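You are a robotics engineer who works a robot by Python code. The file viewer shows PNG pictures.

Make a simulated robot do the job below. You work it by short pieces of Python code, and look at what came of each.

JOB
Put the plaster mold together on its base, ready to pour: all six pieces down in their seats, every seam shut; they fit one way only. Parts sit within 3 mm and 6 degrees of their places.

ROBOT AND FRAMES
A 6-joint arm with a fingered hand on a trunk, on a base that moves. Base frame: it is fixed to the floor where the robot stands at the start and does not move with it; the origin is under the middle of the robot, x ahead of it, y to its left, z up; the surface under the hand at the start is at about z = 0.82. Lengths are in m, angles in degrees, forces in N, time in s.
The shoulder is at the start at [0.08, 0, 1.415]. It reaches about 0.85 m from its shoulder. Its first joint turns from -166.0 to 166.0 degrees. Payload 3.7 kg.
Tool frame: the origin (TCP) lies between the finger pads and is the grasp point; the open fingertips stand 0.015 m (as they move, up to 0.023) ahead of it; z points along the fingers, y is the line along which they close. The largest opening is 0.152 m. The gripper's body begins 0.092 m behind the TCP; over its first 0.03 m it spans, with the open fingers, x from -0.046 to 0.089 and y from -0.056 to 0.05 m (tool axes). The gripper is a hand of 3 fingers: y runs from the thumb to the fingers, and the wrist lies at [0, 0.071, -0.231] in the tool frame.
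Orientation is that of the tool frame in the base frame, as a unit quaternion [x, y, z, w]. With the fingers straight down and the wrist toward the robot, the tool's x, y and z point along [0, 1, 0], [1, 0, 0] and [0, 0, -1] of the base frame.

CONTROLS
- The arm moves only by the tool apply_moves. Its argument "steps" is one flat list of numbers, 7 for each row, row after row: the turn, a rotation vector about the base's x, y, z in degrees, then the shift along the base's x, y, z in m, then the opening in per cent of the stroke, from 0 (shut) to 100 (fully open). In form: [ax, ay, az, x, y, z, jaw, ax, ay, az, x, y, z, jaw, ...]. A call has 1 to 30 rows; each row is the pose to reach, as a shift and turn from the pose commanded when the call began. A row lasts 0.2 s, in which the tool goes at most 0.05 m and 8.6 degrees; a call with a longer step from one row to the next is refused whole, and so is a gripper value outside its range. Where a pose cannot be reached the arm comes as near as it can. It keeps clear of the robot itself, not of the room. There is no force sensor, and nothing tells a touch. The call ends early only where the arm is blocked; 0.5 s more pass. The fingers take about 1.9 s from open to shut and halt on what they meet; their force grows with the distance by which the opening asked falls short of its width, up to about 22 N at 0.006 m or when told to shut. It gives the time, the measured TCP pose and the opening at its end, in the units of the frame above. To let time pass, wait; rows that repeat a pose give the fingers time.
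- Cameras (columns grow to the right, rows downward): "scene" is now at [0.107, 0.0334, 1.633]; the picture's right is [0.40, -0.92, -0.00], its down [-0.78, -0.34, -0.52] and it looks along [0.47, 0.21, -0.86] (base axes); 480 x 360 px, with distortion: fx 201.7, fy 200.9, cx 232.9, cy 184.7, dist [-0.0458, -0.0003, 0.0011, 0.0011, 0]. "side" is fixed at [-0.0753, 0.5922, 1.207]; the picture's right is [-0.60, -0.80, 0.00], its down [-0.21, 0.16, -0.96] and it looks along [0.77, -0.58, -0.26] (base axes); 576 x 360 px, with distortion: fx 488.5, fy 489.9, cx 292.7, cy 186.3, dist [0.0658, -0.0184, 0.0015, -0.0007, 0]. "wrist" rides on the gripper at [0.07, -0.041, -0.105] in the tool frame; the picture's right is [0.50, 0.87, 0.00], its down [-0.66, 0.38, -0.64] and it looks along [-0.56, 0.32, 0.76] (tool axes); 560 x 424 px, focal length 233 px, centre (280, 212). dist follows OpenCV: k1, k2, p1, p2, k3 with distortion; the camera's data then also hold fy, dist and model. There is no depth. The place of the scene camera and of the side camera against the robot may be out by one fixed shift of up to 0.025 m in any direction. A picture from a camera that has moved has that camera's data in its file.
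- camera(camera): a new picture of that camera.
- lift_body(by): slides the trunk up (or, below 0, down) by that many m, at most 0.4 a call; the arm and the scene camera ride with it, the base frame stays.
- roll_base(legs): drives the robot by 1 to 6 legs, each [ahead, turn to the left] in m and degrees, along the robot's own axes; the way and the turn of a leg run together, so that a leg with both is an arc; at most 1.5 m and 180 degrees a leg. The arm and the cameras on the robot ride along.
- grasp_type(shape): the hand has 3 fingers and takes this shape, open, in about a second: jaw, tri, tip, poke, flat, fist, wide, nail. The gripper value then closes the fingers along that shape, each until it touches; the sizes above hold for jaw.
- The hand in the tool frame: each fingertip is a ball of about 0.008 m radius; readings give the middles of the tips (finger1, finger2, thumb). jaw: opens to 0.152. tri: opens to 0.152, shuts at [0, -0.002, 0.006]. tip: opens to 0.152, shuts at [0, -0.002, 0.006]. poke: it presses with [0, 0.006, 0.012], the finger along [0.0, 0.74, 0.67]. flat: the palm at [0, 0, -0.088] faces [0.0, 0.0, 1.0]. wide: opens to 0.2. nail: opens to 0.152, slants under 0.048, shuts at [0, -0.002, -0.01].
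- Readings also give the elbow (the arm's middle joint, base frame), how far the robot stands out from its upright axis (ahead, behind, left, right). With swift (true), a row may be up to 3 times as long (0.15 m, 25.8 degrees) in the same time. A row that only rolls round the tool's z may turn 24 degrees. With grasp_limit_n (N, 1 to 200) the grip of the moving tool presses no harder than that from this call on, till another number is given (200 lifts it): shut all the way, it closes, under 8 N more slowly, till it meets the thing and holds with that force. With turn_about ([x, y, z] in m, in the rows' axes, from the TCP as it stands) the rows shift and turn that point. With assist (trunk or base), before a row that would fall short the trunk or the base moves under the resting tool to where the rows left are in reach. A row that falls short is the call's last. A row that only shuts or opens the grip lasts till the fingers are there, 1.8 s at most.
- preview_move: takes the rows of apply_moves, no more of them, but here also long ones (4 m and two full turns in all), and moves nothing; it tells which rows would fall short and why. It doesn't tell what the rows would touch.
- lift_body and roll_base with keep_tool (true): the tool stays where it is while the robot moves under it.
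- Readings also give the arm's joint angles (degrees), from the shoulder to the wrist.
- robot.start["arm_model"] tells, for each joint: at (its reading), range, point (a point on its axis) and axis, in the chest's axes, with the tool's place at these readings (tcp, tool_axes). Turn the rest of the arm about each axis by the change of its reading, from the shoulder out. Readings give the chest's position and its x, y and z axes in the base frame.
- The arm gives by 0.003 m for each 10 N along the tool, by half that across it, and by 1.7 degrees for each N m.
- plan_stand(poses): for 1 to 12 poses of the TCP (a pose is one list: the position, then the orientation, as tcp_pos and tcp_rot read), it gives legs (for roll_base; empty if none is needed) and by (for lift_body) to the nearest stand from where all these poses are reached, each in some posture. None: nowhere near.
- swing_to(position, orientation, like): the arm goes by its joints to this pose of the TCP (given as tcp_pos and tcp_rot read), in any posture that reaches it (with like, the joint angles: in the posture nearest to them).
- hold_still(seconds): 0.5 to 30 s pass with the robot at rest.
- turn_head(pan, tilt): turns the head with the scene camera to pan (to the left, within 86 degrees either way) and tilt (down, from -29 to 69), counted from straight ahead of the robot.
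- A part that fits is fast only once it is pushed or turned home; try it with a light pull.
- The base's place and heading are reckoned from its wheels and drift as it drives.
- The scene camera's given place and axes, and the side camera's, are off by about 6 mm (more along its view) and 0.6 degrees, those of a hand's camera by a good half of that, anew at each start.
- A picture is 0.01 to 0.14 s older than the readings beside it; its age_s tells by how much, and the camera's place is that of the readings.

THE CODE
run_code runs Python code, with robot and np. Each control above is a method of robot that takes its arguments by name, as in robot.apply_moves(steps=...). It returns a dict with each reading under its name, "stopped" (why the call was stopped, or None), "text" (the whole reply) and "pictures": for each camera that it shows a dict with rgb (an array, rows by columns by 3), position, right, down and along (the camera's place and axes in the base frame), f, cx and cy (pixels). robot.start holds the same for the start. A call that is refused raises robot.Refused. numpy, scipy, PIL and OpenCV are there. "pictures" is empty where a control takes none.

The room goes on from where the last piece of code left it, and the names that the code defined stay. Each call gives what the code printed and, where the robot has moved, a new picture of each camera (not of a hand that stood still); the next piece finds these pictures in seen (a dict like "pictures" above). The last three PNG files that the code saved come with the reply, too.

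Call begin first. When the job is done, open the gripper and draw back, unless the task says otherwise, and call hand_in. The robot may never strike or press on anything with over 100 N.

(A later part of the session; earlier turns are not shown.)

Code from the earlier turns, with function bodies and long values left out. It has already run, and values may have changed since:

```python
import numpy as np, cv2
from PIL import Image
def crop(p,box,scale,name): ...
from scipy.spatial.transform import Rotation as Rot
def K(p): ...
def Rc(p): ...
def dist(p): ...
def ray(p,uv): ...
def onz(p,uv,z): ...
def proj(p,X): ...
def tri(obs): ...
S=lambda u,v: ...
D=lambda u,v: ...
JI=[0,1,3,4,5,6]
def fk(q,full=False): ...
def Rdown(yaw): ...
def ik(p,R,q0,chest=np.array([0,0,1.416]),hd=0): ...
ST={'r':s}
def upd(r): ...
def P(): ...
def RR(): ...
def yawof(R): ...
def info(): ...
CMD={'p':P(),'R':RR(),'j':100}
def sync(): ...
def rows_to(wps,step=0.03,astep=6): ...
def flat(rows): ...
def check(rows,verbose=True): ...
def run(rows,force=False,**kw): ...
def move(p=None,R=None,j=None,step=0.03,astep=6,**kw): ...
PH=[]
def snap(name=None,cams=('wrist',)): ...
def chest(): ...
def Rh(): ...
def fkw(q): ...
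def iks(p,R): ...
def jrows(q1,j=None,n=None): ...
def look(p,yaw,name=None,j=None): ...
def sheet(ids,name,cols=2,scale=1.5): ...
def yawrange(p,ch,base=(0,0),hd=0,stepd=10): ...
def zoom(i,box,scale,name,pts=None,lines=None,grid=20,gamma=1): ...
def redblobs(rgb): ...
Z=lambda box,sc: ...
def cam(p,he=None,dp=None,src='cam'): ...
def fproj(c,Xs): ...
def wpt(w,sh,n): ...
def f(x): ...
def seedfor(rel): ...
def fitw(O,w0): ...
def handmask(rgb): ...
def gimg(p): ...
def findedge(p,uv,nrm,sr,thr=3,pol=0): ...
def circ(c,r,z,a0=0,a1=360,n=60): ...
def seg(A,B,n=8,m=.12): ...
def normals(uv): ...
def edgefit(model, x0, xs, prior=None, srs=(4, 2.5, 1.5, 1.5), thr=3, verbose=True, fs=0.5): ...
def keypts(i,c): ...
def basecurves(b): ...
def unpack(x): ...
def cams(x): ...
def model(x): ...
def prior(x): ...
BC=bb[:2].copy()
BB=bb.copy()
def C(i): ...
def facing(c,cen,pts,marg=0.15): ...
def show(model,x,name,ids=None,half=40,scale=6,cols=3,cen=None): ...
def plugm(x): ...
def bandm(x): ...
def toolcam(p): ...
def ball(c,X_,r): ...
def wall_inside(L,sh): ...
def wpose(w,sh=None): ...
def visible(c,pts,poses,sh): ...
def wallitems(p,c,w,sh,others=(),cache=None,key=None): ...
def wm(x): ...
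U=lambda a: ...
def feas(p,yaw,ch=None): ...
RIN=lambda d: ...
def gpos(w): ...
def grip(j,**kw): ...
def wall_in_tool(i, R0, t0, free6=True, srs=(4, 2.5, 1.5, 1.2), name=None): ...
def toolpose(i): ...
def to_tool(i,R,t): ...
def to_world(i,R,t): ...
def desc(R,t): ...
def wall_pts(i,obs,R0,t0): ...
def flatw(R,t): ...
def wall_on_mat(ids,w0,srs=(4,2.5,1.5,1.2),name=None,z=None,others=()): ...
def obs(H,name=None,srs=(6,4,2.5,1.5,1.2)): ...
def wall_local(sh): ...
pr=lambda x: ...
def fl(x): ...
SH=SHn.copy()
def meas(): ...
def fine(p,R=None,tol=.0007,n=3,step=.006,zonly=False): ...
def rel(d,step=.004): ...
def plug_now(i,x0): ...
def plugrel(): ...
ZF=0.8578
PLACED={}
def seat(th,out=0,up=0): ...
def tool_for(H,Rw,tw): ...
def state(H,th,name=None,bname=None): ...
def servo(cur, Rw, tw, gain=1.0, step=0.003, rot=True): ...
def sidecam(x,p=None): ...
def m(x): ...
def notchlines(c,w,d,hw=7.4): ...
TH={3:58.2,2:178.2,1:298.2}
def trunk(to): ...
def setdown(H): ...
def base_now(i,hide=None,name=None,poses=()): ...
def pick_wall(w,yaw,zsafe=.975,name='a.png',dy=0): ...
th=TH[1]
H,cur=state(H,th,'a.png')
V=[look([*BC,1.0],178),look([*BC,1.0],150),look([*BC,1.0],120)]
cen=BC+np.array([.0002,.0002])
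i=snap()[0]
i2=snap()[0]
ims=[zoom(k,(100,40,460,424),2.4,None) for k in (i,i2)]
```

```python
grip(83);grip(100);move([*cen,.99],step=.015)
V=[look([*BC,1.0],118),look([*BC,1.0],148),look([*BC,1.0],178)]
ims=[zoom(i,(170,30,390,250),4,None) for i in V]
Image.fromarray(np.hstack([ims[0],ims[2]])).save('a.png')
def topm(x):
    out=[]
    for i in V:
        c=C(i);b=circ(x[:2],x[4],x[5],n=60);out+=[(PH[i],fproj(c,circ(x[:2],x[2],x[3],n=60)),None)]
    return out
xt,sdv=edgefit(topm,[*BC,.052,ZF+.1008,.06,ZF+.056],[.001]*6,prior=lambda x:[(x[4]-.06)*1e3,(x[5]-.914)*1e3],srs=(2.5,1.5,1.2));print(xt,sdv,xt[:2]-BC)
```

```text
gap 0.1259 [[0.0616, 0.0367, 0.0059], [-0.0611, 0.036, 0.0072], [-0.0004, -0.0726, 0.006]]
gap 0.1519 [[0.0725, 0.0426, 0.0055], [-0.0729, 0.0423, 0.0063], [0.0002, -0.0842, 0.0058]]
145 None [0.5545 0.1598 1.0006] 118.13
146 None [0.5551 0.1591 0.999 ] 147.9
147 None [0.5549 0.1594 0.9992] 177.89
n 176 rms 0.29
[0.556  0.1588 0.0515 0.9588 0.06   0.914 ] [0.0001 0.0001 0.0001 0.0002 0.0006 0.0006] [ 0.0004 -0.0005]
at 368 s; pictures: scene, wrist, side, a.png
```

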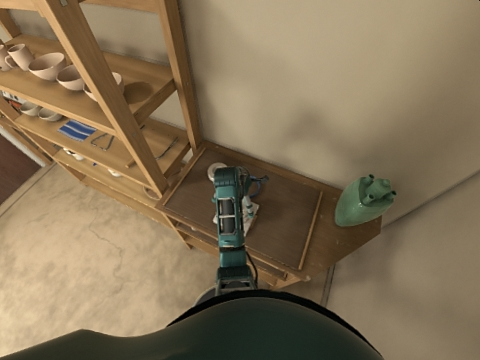

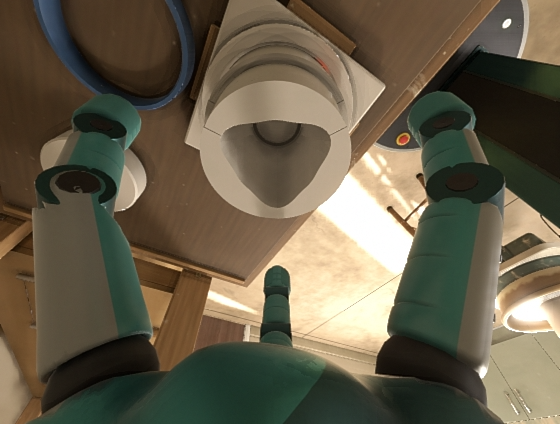

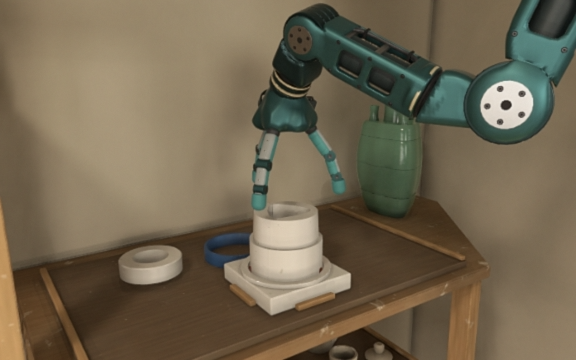

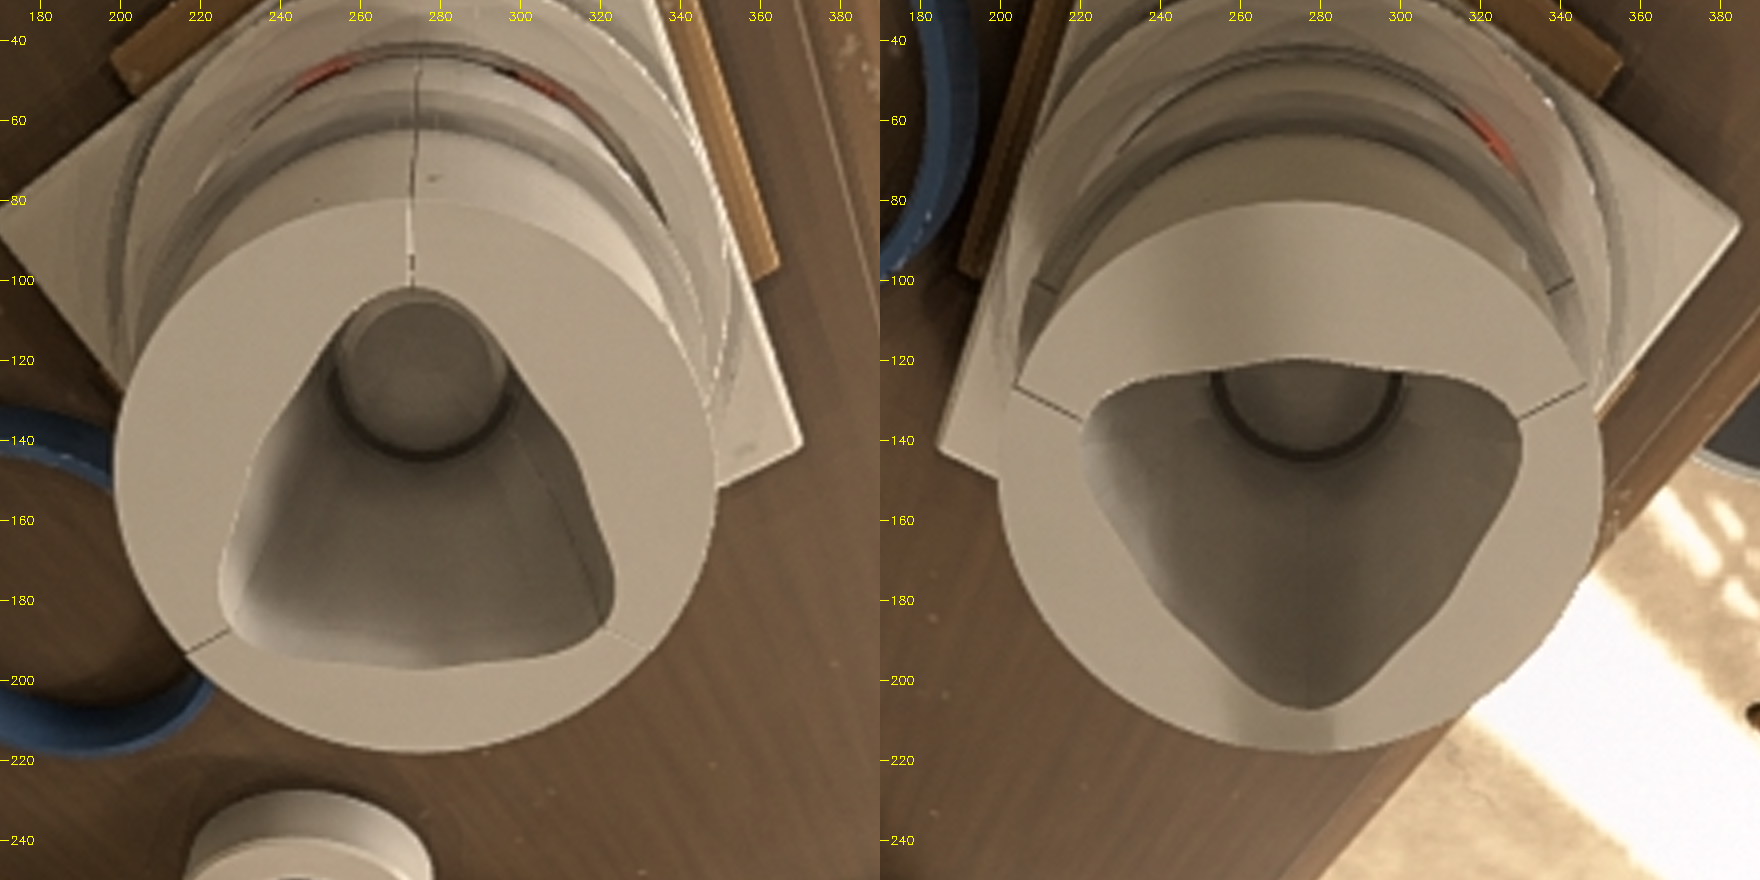

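```python
MC=xt[:2].copy();ZT=xt[3]
def armpts(p,yaw,ch):
    chh=np.r_[chest()[:2],ch];rel_=yaw-np.degrees(np.arctan2(p[1],p[0]-.169));q,e=ik(p,Rdown(yaw),seedfor(rel_),chh);pts=fk(q,True)[2]+chh;return e,q,pts
for ch in (1.39,1.36,1.33,1.30):
    for n,p,y in (('band',[.7095,.165,.846],180),('collar',[.715,.32,.855],185)):
        e,q,pts=armpts(p,y,ch);print(ch,n,'%.4f'%e,np.round(q[JI]),'elbow',pts[2],'fore',pts[3],'wrist',pts[4])
```

```text
1.39 band 0.0000 [ -19.   39.   44.  -17.  -45. -152.] elbow [0.3983 0.0803 1.1455] fore [0.4722 0.1063 1.0998] wrist [0.6387 0.165  1.0766]
1.39 collar 0.0283 [ -33.   55.   14.  -34.  -31. -128.] elbow [0.421  0.1639 1.2209] fore [0.475  0.1992 1.157 ] wrist [0.6131 0.2897 1.0906]
1.36 band 0.0000 [ -19.   37.   54.  -15.  -53. -156.] elbow [0.3915 0.0779 1.1086] fore [0.4708 0.1058 1.0745] wrist [0.6387 0.165  1.0766]
1.36 collar 0.0174 [ -33.   57.   14.  -31.  -35. -132.] elbow [0.4275 0.1689 1.2062] fore [0.4841 0.2061 1.1457] wrist [0.6246 0.2987 1.0878]
1.33 band 0.0000 [ -19.   37.   61.  -14.  -60. -158.] elbow [0.3896 0.0773 1.0768] fore [0.4723 0.1063 1.0531] wrist [0.6387 0.165  1.0766]
1.33 collar 0.0079 [ -33.   60.   14.  -28.  -40. -135.] elbow [0.4335 0.1735 1.1923] fore [0.4925 0.2125 1.1354] wrist [0.6352 0.3068 1.0863]
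1.3 band 0.0000 [ -19.   37.   67.  -14.  -66. -159.] elbow [0.3911 0.0778 1.0483] fore [0.4757 0.1075 1.0341] wrist [0.6387 0.165  1.0766]
1.3 collar 0.0000 [ -34.   62.   18.  -25.  -46. -139.] elbow [0.4355 0.1754 1.1686] fore [0.4987 0.2172 1.1185] wrist [0.6444 0.3138 1.0856]
at 368 s; pictures: none, as the robot has not moved
```

```python
move([.64,.165,1.09],178);trunk(1.385)
BD=np.array([.7095,.1652]);move([*BD,.995],178)
V=[look([*BD,.96],150),look([*BD,.93],182),look([*BD,.89],180)]
def bandcurves(p,c,x,dims):
    Ro,Ri,Rb,h=dims;zb=x[2];t_=circ(x[:2],Ro,zb+h,n=90);ti=circ(x[:2],Ri,zb+h,n=90);b=circ(x[:2],Ro,zb,n=90);b2=circ(x[:2],Rb,zb,n=90)
    return [(p,fproj(c,t_),None),(p,fproj(c,ti),facing(c,x,ti,-.05)),(p,fproj(c,b),facing(c,x,b,.05)),(p,fproj(c,b2),~facing(c,x,b2,-.15))]
m=lambda x:[it for i in V for it in bandcurves(PH[i],C(i),x[:3],x[3:])]
xb,sdv=edgefit(m,[*BD,.829,.060,.0545,.057,.023],[.001]*7,srs=(2,1.5,1.2));print(xb,sdv);show(m,xb,'a.png',half=110,scale=4,cols=2)
```

```text
t 371.3 tcp [0.6396 0.1641 0.9981] yaw 177.89 z [ 0.0029  0.0028 -1.    ] gap 0.1519 q [-22.7, 29.5, 0.0, 95.9, -15.6, -88.0, -159.8] chest [0.0896, -0.0007, 1.3851]
148 None [0.7106 0.1651 0.9602] 150.1
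149 None [0.7106 0.1651 0.9289] -178.22
150 None [0.7099 0.1651 0.8901] 179.92
n 506 rms 0.31
[0.7089 0.1673 0.8289 0.0612 0.0557 0.0554 0.0216] [0.0001 0.0001 0.0004 0.0001 0.0001 0.0002 0.0004]
at 378 s; pictures: scene, wrist, side, a.png
```

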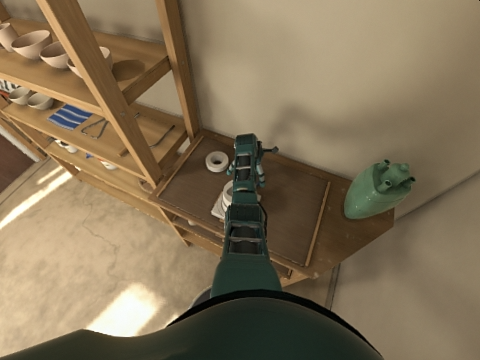

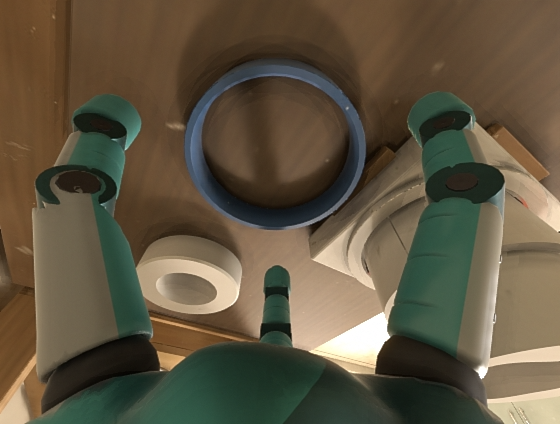

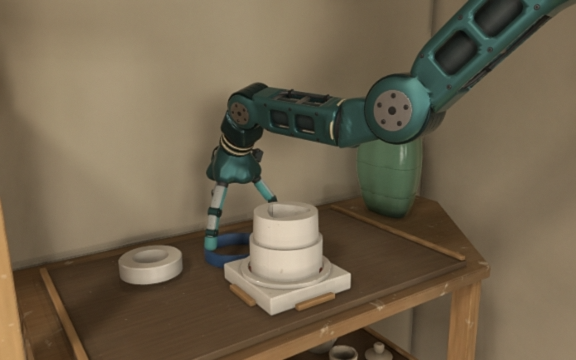

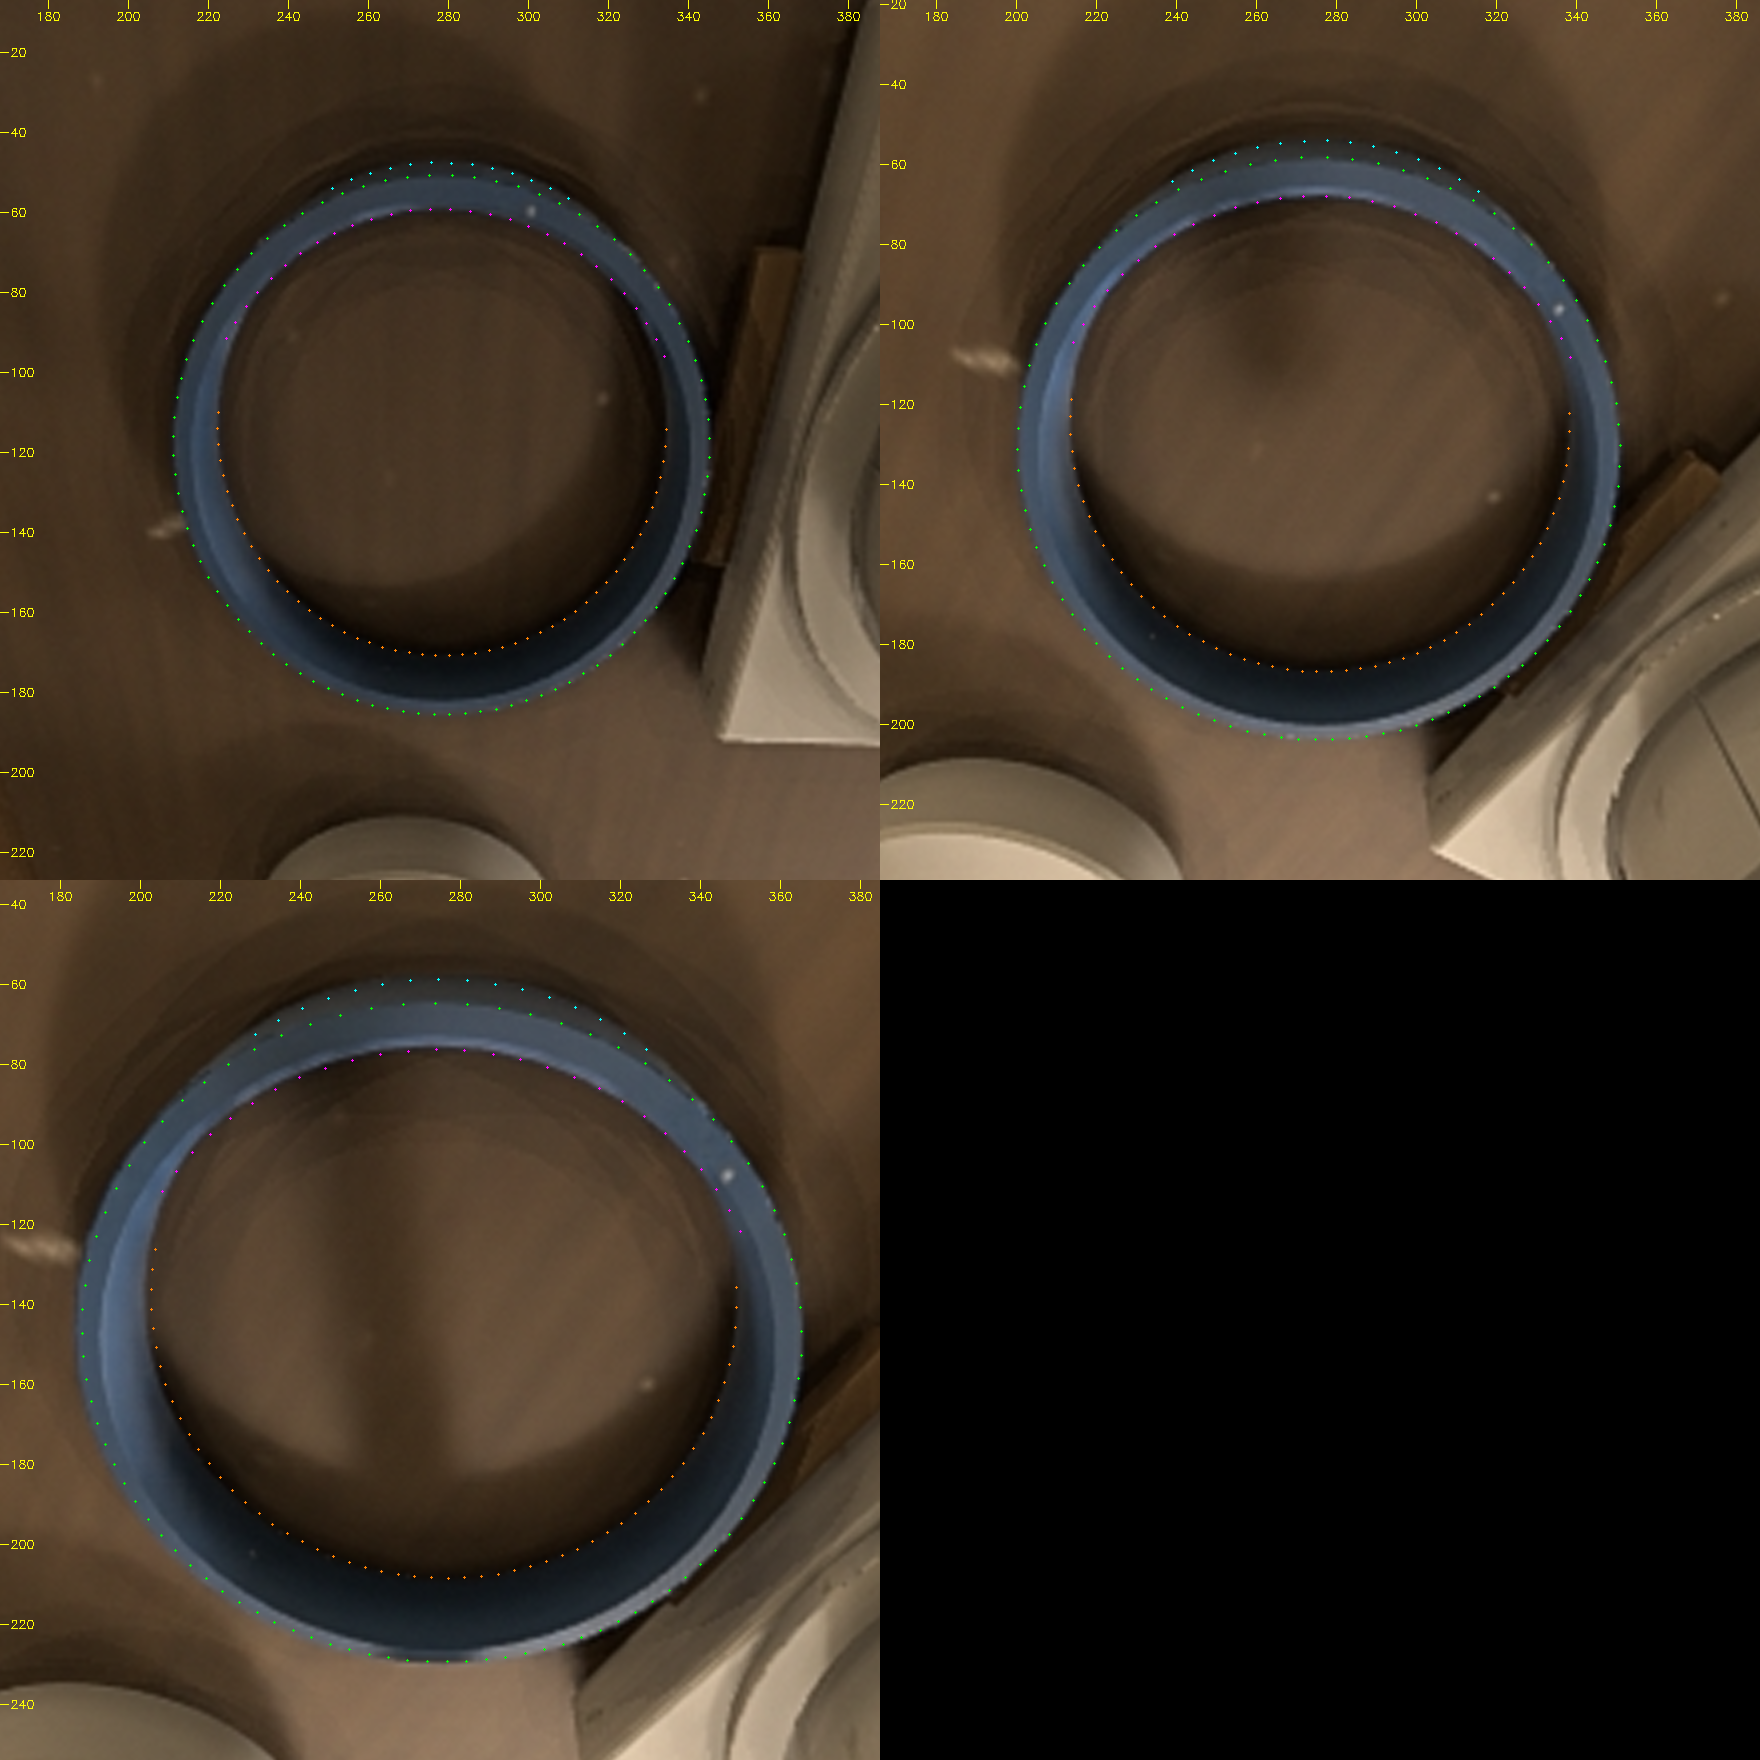

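```python
BD=xb[:2].copy();BDIM=xb[3:].copy()
def ring_now(i,x0,curves,name=None,srs=(3,2,1.5,1.2)):
    # x: centre x,y, bottom z, tilt about x, tilt about y (the tilt is put into the camera)
    c0=C(i)
    def m(x):
        Rr=Rot.from_rotvec([x[3],x[4],0]).as_matrix();c=dict(c0);c['position']=x[:3]+Rr.T@(c0['position']-x[:3]);c['R']=Rr.T@c0['R']
        its=curves(PH[i],c,x[:3])
        if 'v' not in st: st['v']=[it[2] for it in its]
        return [(it[0],it[1],v) for it,v in zip(its,st['v'])]
    st={};x0=np.array(x0,float)
    x,sd_=edgefit(m,x0,[.001]*3+[.01]*2,prior=lambda x:x[3:]/.02*.5,srs=srs)
    if name: show(m,x,name,half=130,scale=4,cols=1)
    print('ring',x[:3],'tilt',np.degrees(x[3:]),'rel tcp',x[:3]-toolpose(i)[1]);return x
bc=lambda p,c,x:bandcurves(p,c,x,BDIM)
move([*BD,.865],180,95,step=.012);upd(robot.hold_still(seconds=.5));fine([*BD,.853],n=2);rel([0,0,-.006])
i=snap()[0];xr=ring_now(i,[*BD,xb[2],0,0],bc);info()
grip(86);grip(75);i=snap()[0];xr=ring_now(i,xr,bc)
rel([.001,0,.012],step=.004);i=snap()[0];xr=ring_now(i,xr+[.001,0,.012,0,0],bc,'a.png');print(ST['r']['fingertips'])
```

```text
fine err mm [0.3 0.5 0.7] cmd-meas [ 0.2  0.3 -1. ]
n 162 rms 0.32
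ring [0.709  0.1672 0.8298] tilt [-0.0814 -0.1859] rel tcp [ 0.0003  0.0002 -0.0157]
t 382.7 tcp [0.7085 0.167  0.8449] yaw 179.92 z [ 0.0014  0.0014 -1.    ] gap 0.1409 q [-19.6, 38.6, 0.0, 45.1, -17.4, -46.6, -152.4] chest [0.0896, -0.0008, 1.3851]
gap 0.1303 [[0.064, 0.0367, 0.0056], [-0.064, 0.0374, 0.0056], [0.0003, -0.0733, 0.0056]]
gap 0.1136 [[0.0559, 0.0322, 0.0062], [-0.0559, 0.0319, 0.0057], [0.0002, -0.0654, 0.0059]]
n 117 rms 0.45
ring [0.7084 0.1672 0.8311] tilt [-2.3232 -0.416 ] rel tcp [ 0.0005  0.0004 -0.0171]
n 150 rms 0.28
ring [0.711  0.1669 0.8398] tilt [-0.7598 -0.7669] rel tcp [ 0.0013  0.0003 -0.0173]
[[0.0572, 0.0326, 0.006], [-0.0551, 0.0321, 0.0067], [0.0004, -0.0679, 0.006]]
at 388 s; pictures: scene, wrist, side, a.png
```

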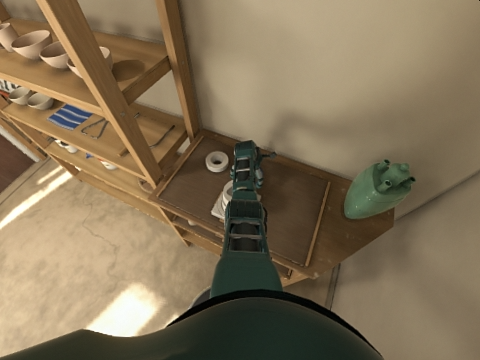

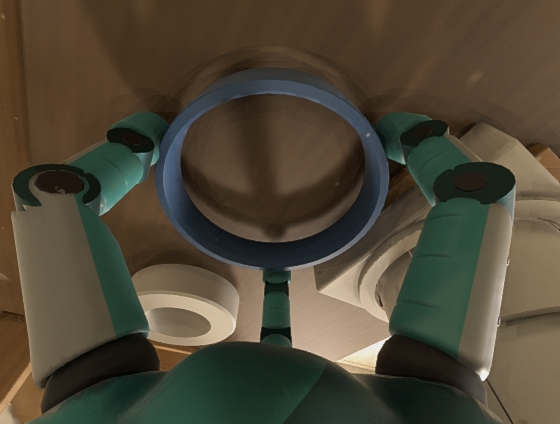

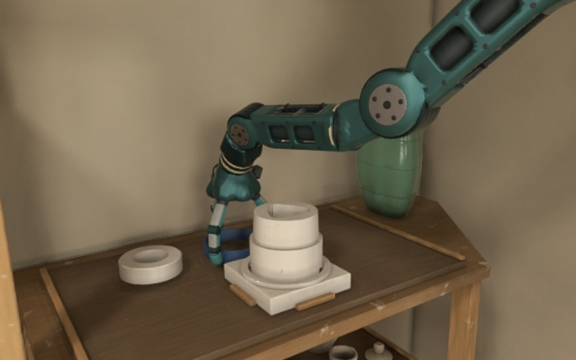

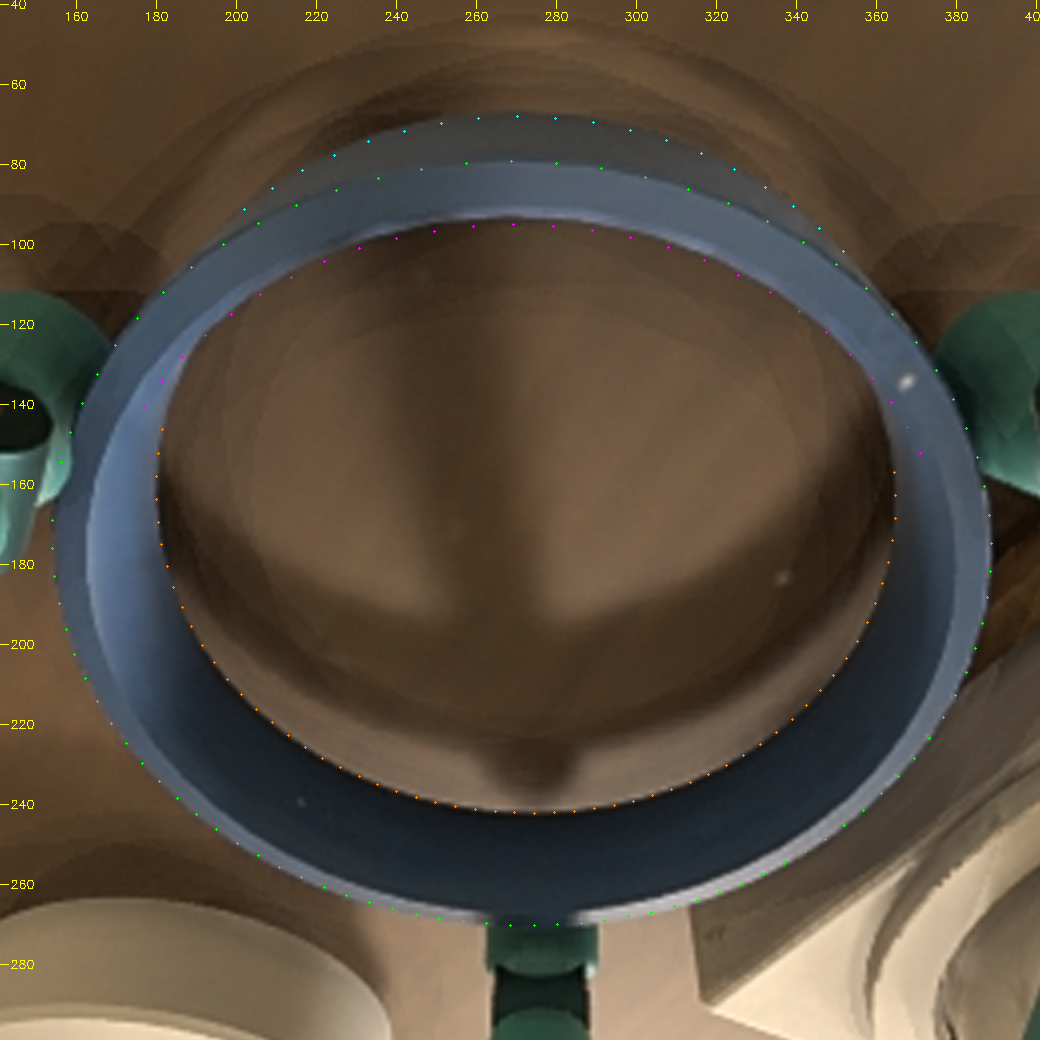

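```python
def ringpose(x): return Rot.from_rotvec([x[3],x[4],0]).as_matrix(),np.array(x[:3])
def ringx(R,t):
    zv=R[:,2];return np.r_[t,-zv[1],zv[0]]
HB=to_tool(i,*ringpose(xr))
def tube_visible(c,pts,R,t,ri,ro,h):
    v=c['position']-pts;v/=np.linalg.norm(v,axis=1)[:,None];L=(pts[:,None]+v[:,None]*np.arange(.001,.15,.001)[None,:,None]-t)@R
    r=np.hypot(L[...,0],L[...,1]);return ~((r>ri-.001)&(r<ro+.001)&(L[...,2]>-.001)&(L[...,2]<h+.001)).any(1)
def mold_now(i,tube=None,name=None):
    c=C(i);cv=[circ(MC,xt[2],ZT,n=90),circ(BC,BB[3],BB[4],n=90),circ(BC,BB[2],BB[4],n=90)]
    for th_ in TH.values(): cv.append(np.array([[*(MC+(RIN(d)-.0005)*U(th_+d)),ZT] for d in np.linspace(-54,54,19)]))
    poses=[seat(t_) for t_ in TH.values()]
    vis=[(visible(c,q,poses,SH) if k in(1,2) else np.ones(len(q),bool))&(tube_visible(c,q,*tube) if tube else True) for k,q in enumerate(cv)]
    m=lambda x:[(PH[i],fproj(c,q+x),v) for q,v in zip(cv,vis)]
    x,sd_=edgefit(m,np.zeros(3),[.001]*3,prior=lambda x:x/.001*.5,srs=(3,2,1.2))
    if name: show(m,x,name,half=150,scale=3.5,cols=1)
    return x
def rstate(HB,curves,tube,zref,name=None,mname=None):
    import io,contextlib
    i=snap()[0]
    with contextlib.redirect_stdout(io.StringIO()) as buf:
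        xr=ring_now(i,ringx(*to_world(i,*HB)),curves,name);R,t=ringpose(xr);bs=mold_now(i,(R,t)+tube,mname)
    e=t-bs-np.r_[MC,zref];Rt,tp=toolpose(i)
    print(i,'ring-mold mm',np.round(e*1000,1),'tilt',np.round(np.degrees(xr[3:]),2),'bs',np.round(bs*1000,1),'cmd-meas',np.round((CMD['p']-tp+bs)*1000,1),'rel tcp',np.round((t-tp)*1000,1),[l for l in buf.getvalue().split('\n') if l.startswith('n ')])
    return to_tool(i,R,t),e,xr[3:]
def rservo(e,tilt,up,gain=.8,tg=.7,step=.003):
    dR=Rot.from_rotvec([-tilt[0]*tg,-tilt[1]*tg,0]).as_matrix();piv=CMD['p']+[0,0,-.017]
    move(piv+[-e[0]*gain,-e[1]*gain,up-e[2]]+dR@(CMD['p']-piv),dR@CMD['R'],step=step,astep=2);upd(robot.hold_still(seconds=.5))
ZS=ZF+.056;TB=(.055,.0612,.022)
move([*(BD+[.003,0]),.995],step=.018);move([*(MC-[.001,0]),.995],179,step=.018);rel([0,0,-.008])
HB,e,tl=rstate(HB,bc,TB,ZS,'a.png','b.png')
```

```text
157 ring-mold mm [ 0.5 -0.5 56.1] tilt [-0.19 -0.67] bs [ 0.2  0.  -0.3] cmd-meas [ 0.   0.6 -1. ] rel tcp [  1.5   0.1 -18.1] ['n 166 rms 0.27', 'n 180 rms 0.29']
at 394 s; pictures: scene, wrist, side, a.png, b.png
```

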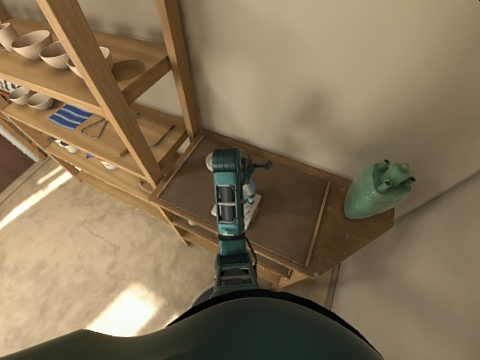

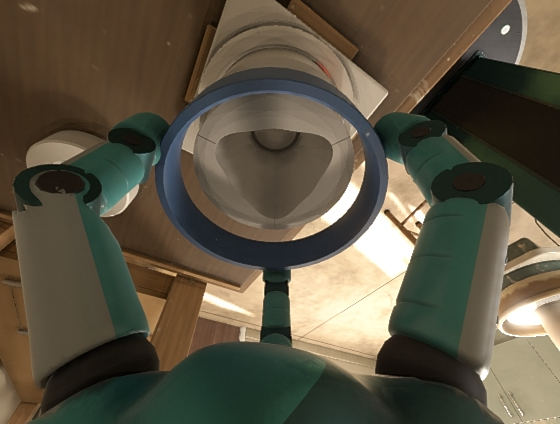

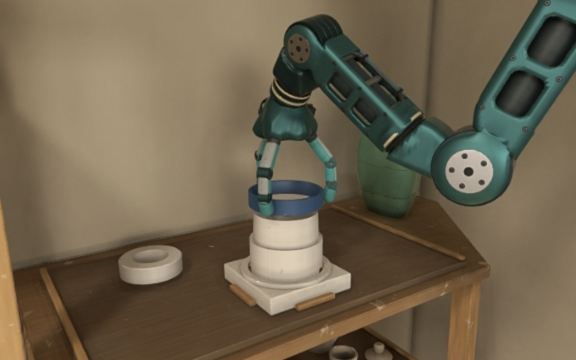

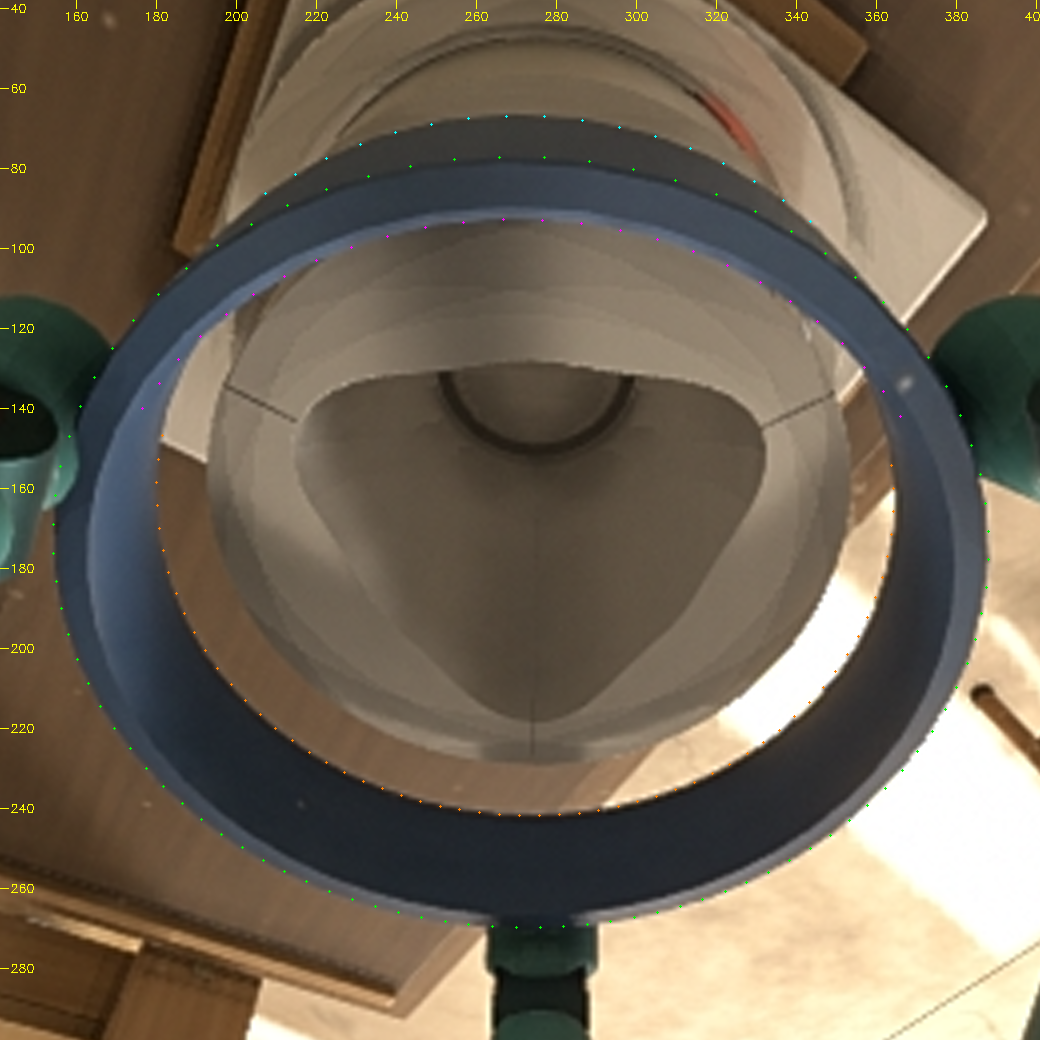

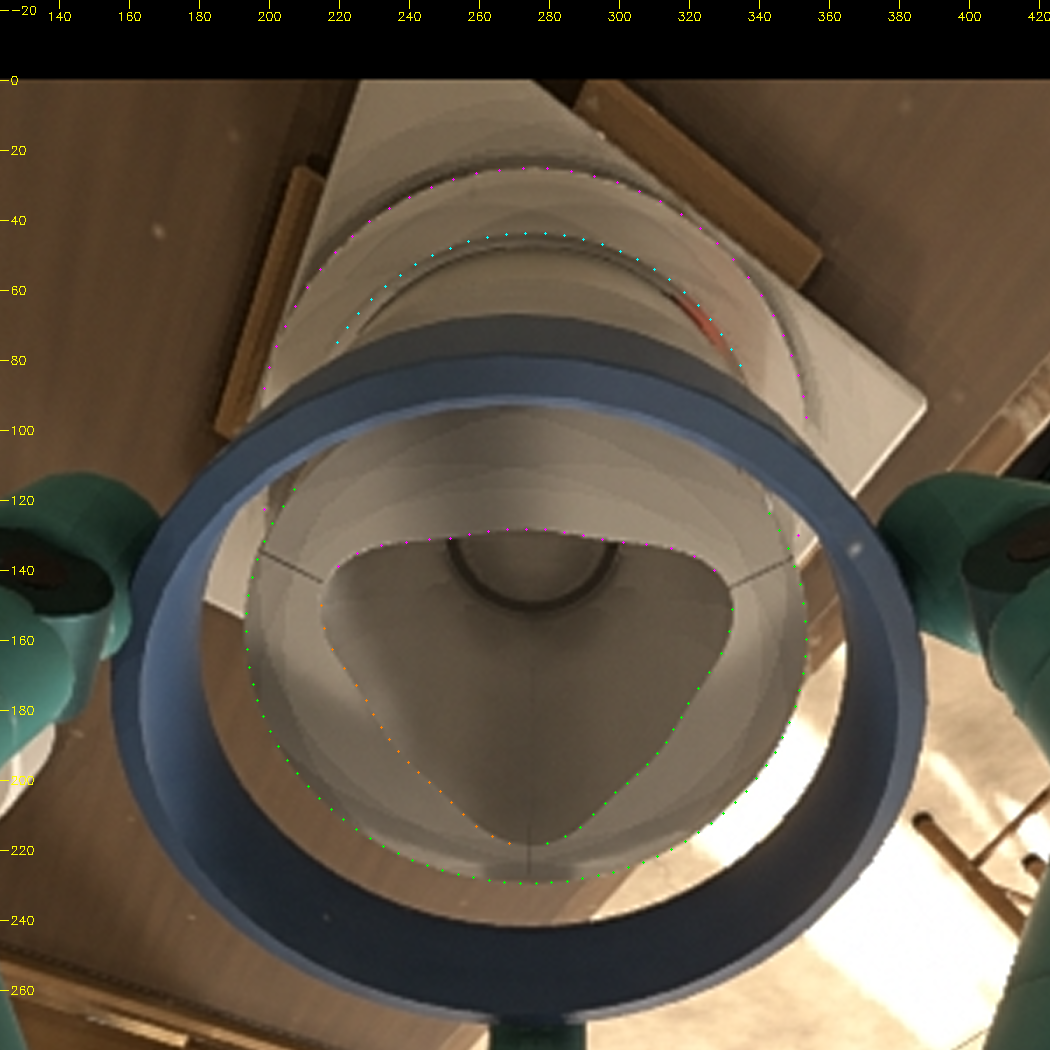

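```python
for up in (.040,.025,.012):
    rservo(e,tl,up,gain=.6,tg=.5,step=.004);HB,e,tl=rstate(HB,bc,TB,ZS,'a.png' if up==.012 else None)
    if abs(e[2]-up)>.003 or np.abs(e[:2]).max()>.0025: print('off');break
```

```text
158 ring-mold mm [ 0.6  1.1 40.6] tilt [ 0.29 -0.05] bs [-0.7 -0.5 -0.4] cmd-meas [-0.4 -0.6 -1.8] rel tcp [  1.4   0.3 -18.4] ['n 164 rms 0.27', 'n 184 rms 0.29']
159 ring-mold mm [ 0.5  0.1 24. ] tilt [ 0.32 -0.14] bs [-0.2 -0.8 -0. ] cmd-meas [-0.6 -0.3 -1. ] rel tcp [  1.5   0.2 -18.5] ['n 118 rms 0.27', 'n 202 rms 0.27']
160 ring-mold mm [-0.3  0.3 11.8] tilt [-0.69 -0.02] bs [-0.4 -0.5 -0.5] cmd-meas [-0.2 -0.7 -0.9] rel tcp [  1.4  -0.1 -18.7] ['n 88 rms 0.27', 'n 193 rms 0.28']
at 400 s; pictures: scene, wrist, side, a.png
```

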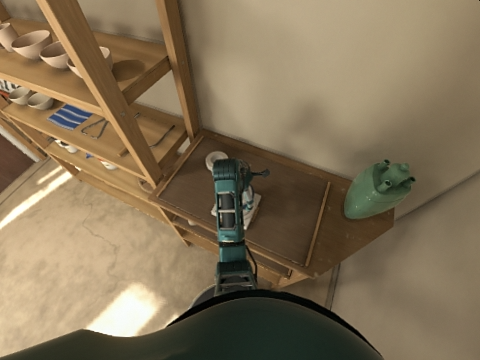

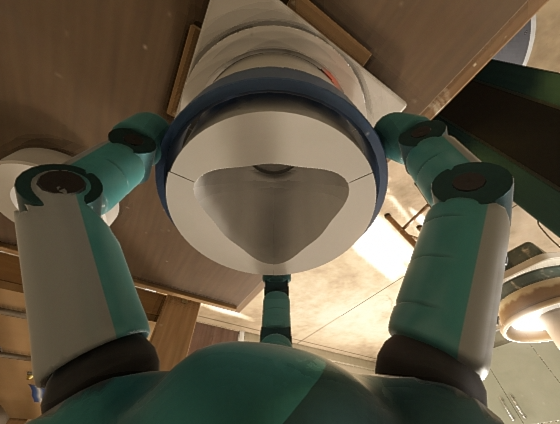

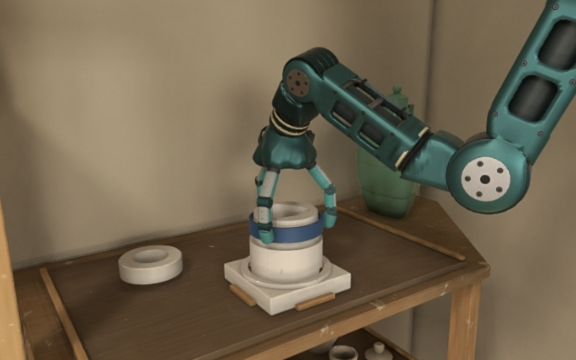

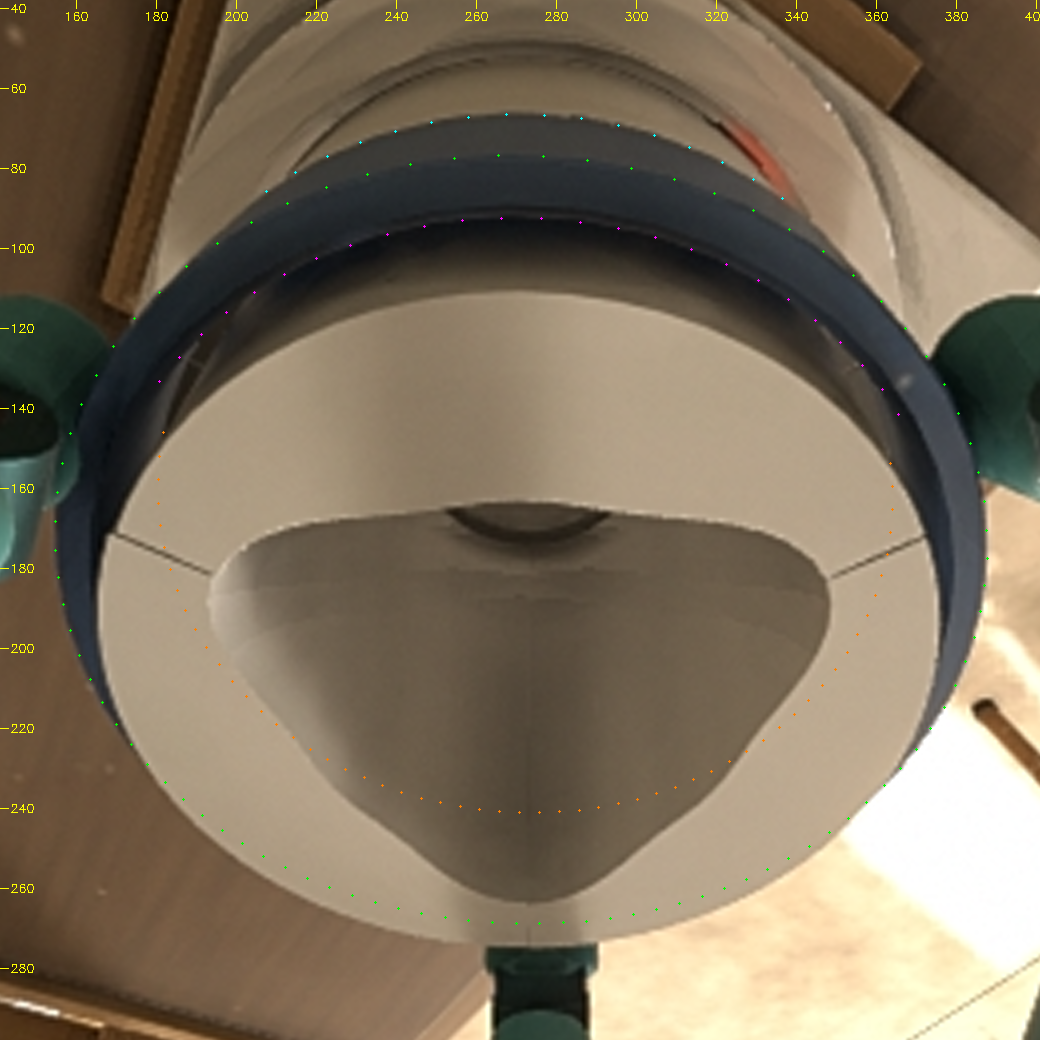

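```python
rel([0,0,-.007],step=.002);HB,e,tl=rstate(HB,bc,TB,ZS)
rel([0,0,-e[2]-.0005],step=.002);HB,e,tl=rstate(HB,bc,TB,ZS)
rel([0,0,-.0015],step=.002);HB,e,tl=rstate(HB,bc,TB,ZS);print(ST['r']['fingertips'])
j=snap(cams=('side',))[0];zoom(j,(215,170,365,320),7,'a.png')
```

```text
161 ring-mold mm [-0.1 -0.2  4.8] tilt [-1.06  0.22] bs [-0.  -0.1 -0.1] cmd-meas [-0.6 -0.2 -1.5] rel tcp [  1.2   0.  -19.2] ['n 89 rms 0.34', 'n 200 rms 0.31']
162 ring-mold mm [-0.6 -0.2 -0.3] tilt [-0.76  0.06] bs [-0.2 -0.5 -0.1] cmd-meas [ 0.1 -0.2 -1.7] rel tcp [  1.3   0.  -19.1] ['n 86 rms 0.32', 'n 193 rms 0.28']
163 ring-mold mm [-0.7 -0.2 -0.3] tilt [-0.56 -0.02] bs [-0.9  0.3  0.1] cmd-meas [ 0.1 -0.2 -2.2] rel tcp [  1.2   0.  -18.2] ['n 82 rms 0.29', 'n 195 rms 0.31']
[[0.0572, 0.0328, 0.0066], [-0.0559, 0.0318, 0.0064], [0.0005, -0.0674, 0.0067]]
at 404 s; pictures: scene, wrist, side, a.png
```

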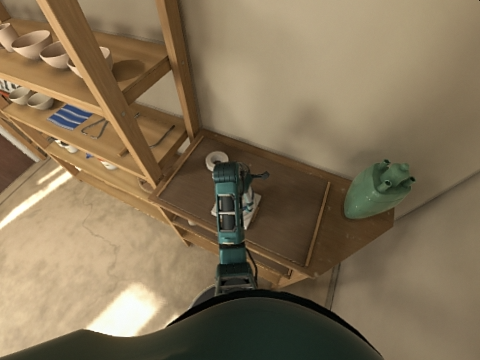

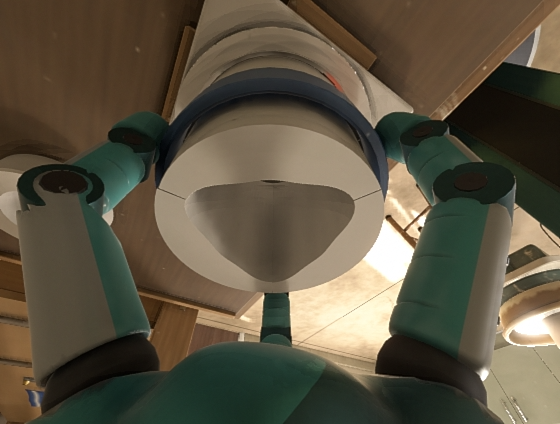

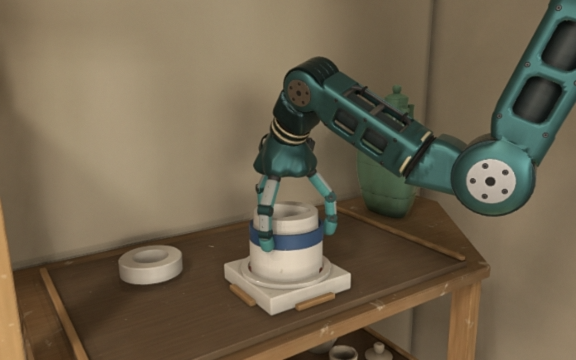

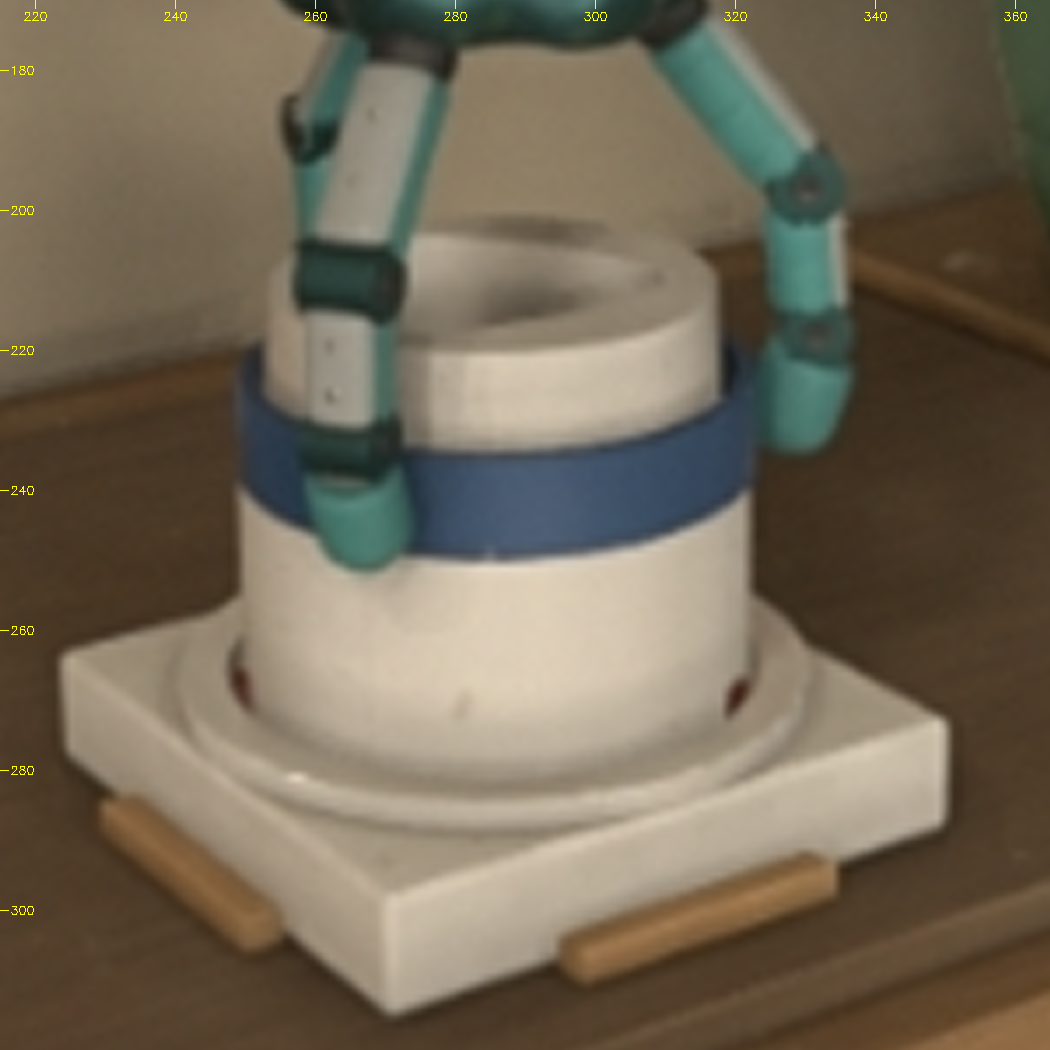

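```python
rel([0,0,.001]);grip(84);grip(100);move([*MC,1.02],179,step=.018)
CL=np.array([.715,.32]);move([.65,.27,1.07],182)
for ch in (1.30,1.27,1.24):
    for p,y in (([*CL,.855],185),([*CL,.95],160),([*CL,.95],195),([*MC,1.01],179)):
        e,q,pts=armpts(p,y,ch);print(ch,p,y,'%.4f'%e,np.round(q[JI]),'elbow',pts[2],'fore',pts[3])
i=snap()[0];zoom(i,(150,40,400,260),4,'a.png')
```

```text
gap 0.1249 [[0.0629, 0.0359, 0.0055], [-0.062, 0.0358, 0.006], [0.0006, -0.0722, 0.0057]]
gap 0.1508 [[0.0732, 0.0419, 0.0063], [-0.0725, 0.0425, 0.0058], [-0.0002, -0.0839, 0.0055]]
1.3 [np.float64(0.715), np.float64(0.32), 0.855] 185 0.0005 [ -33.   63.   13.  -26.  -44. -138.] elbow [0.4379 0.177  1.1789] fore [0.4994 0.2176 1.1258]
1.3 [np.float64(0.715), np.float64(0.32), 0.95] 160 0.0000 [ -36.   66.   30.  -34.  -73. -121.] elbow [0.4343 0.19   1.1913] fore [0.5047 0.2406 1.1641]
1.3 [np.float64(0.715), np.float64(0.32), 0.95] 195 0.0000 [ -32.   56.   50.  -12.  -68. -162.] elbow [0.4263 0.1621 1.1393] fore [0.5026 0.2103 1.1296]
1.3 [np.float64(0.5559835001581722), np.float64(0.15884999352604784), 1.01] 179 0.0003 [ -27.   30.  123.  -19. -115. -166.] elbow [0.351  0.0918 1.0233] fore [0.4129 0.1233 1.0819]
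1.27 [np.float64(0.715), np.float64(0.32), 0.855] 185 0.0000 [ -33.   57.   34.  -22.  -57. -145.] elbow [0.4257 0.169  1.1156] fore [0.4961 0.2155 1.0821]
1.27 [np.float64(0.715), np.float64(0.32), 0.95] 160 0.0000 [ -36.   66.   36.  -33.  -78. -124.] elbow [0.4347 0.1902 1.1625] fore [0.507  0.2422 1.1449]
1.27 [np.float64(0.715), np.float64(0.32), 0.95] 195 0.0000 [ -32.   58.   54.  -12.  -73. -163.] elbow [0.43   0.1644 1.1177] fore [0.5067 0.2129 1.1156]
1.27 [np.float64(0.5559835001581722), np.float64(0.15884999352604784), 1.01] 179 0.0176 [ -28.   32.  124.  -21. -115. -168.] elbow [0.3577 0.0985 1.0002] fore [0.4159 0.1291 1.0628]
1.24 [np.float64(0.715), np.float64(0.32), 0.855] 185 0.0000 [ -33.   57.   42.  -20.  -63. -148.] elbow [0.4243 0.168  1.0823] fore [0.4977 0.2165 1.0597]
1.24 [np.float64(0.715), np.float64(0.32), 0.95] 160 0.0000 [ -36.   67.   39.  -32.  -83. -127.] elbow [0.4367 0.1917 1.1403] fore [0.5099 0.2444 1.1303]
1.24 [np.float64(0.715), np.float64(0.32), 0.95] 195 0.0000 [ -32.   60.   56.  -11.  -77. -164.] elbow [0.4345 0.1672 1.099 ] fore [0.5111 0.2157 1.1035]
1.24 [np.float64(0.5559835001581722), np.float64(0.15884999352604784), 1.01] 179 0.0341 [ -29.   35.  125.  -24. -115. -170.] elbow [0.3648 0.1076 0.9788] fore [0.419  0.1375 1.0452]
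at 411 s; pictures: scene, wrist, side, a.png
```

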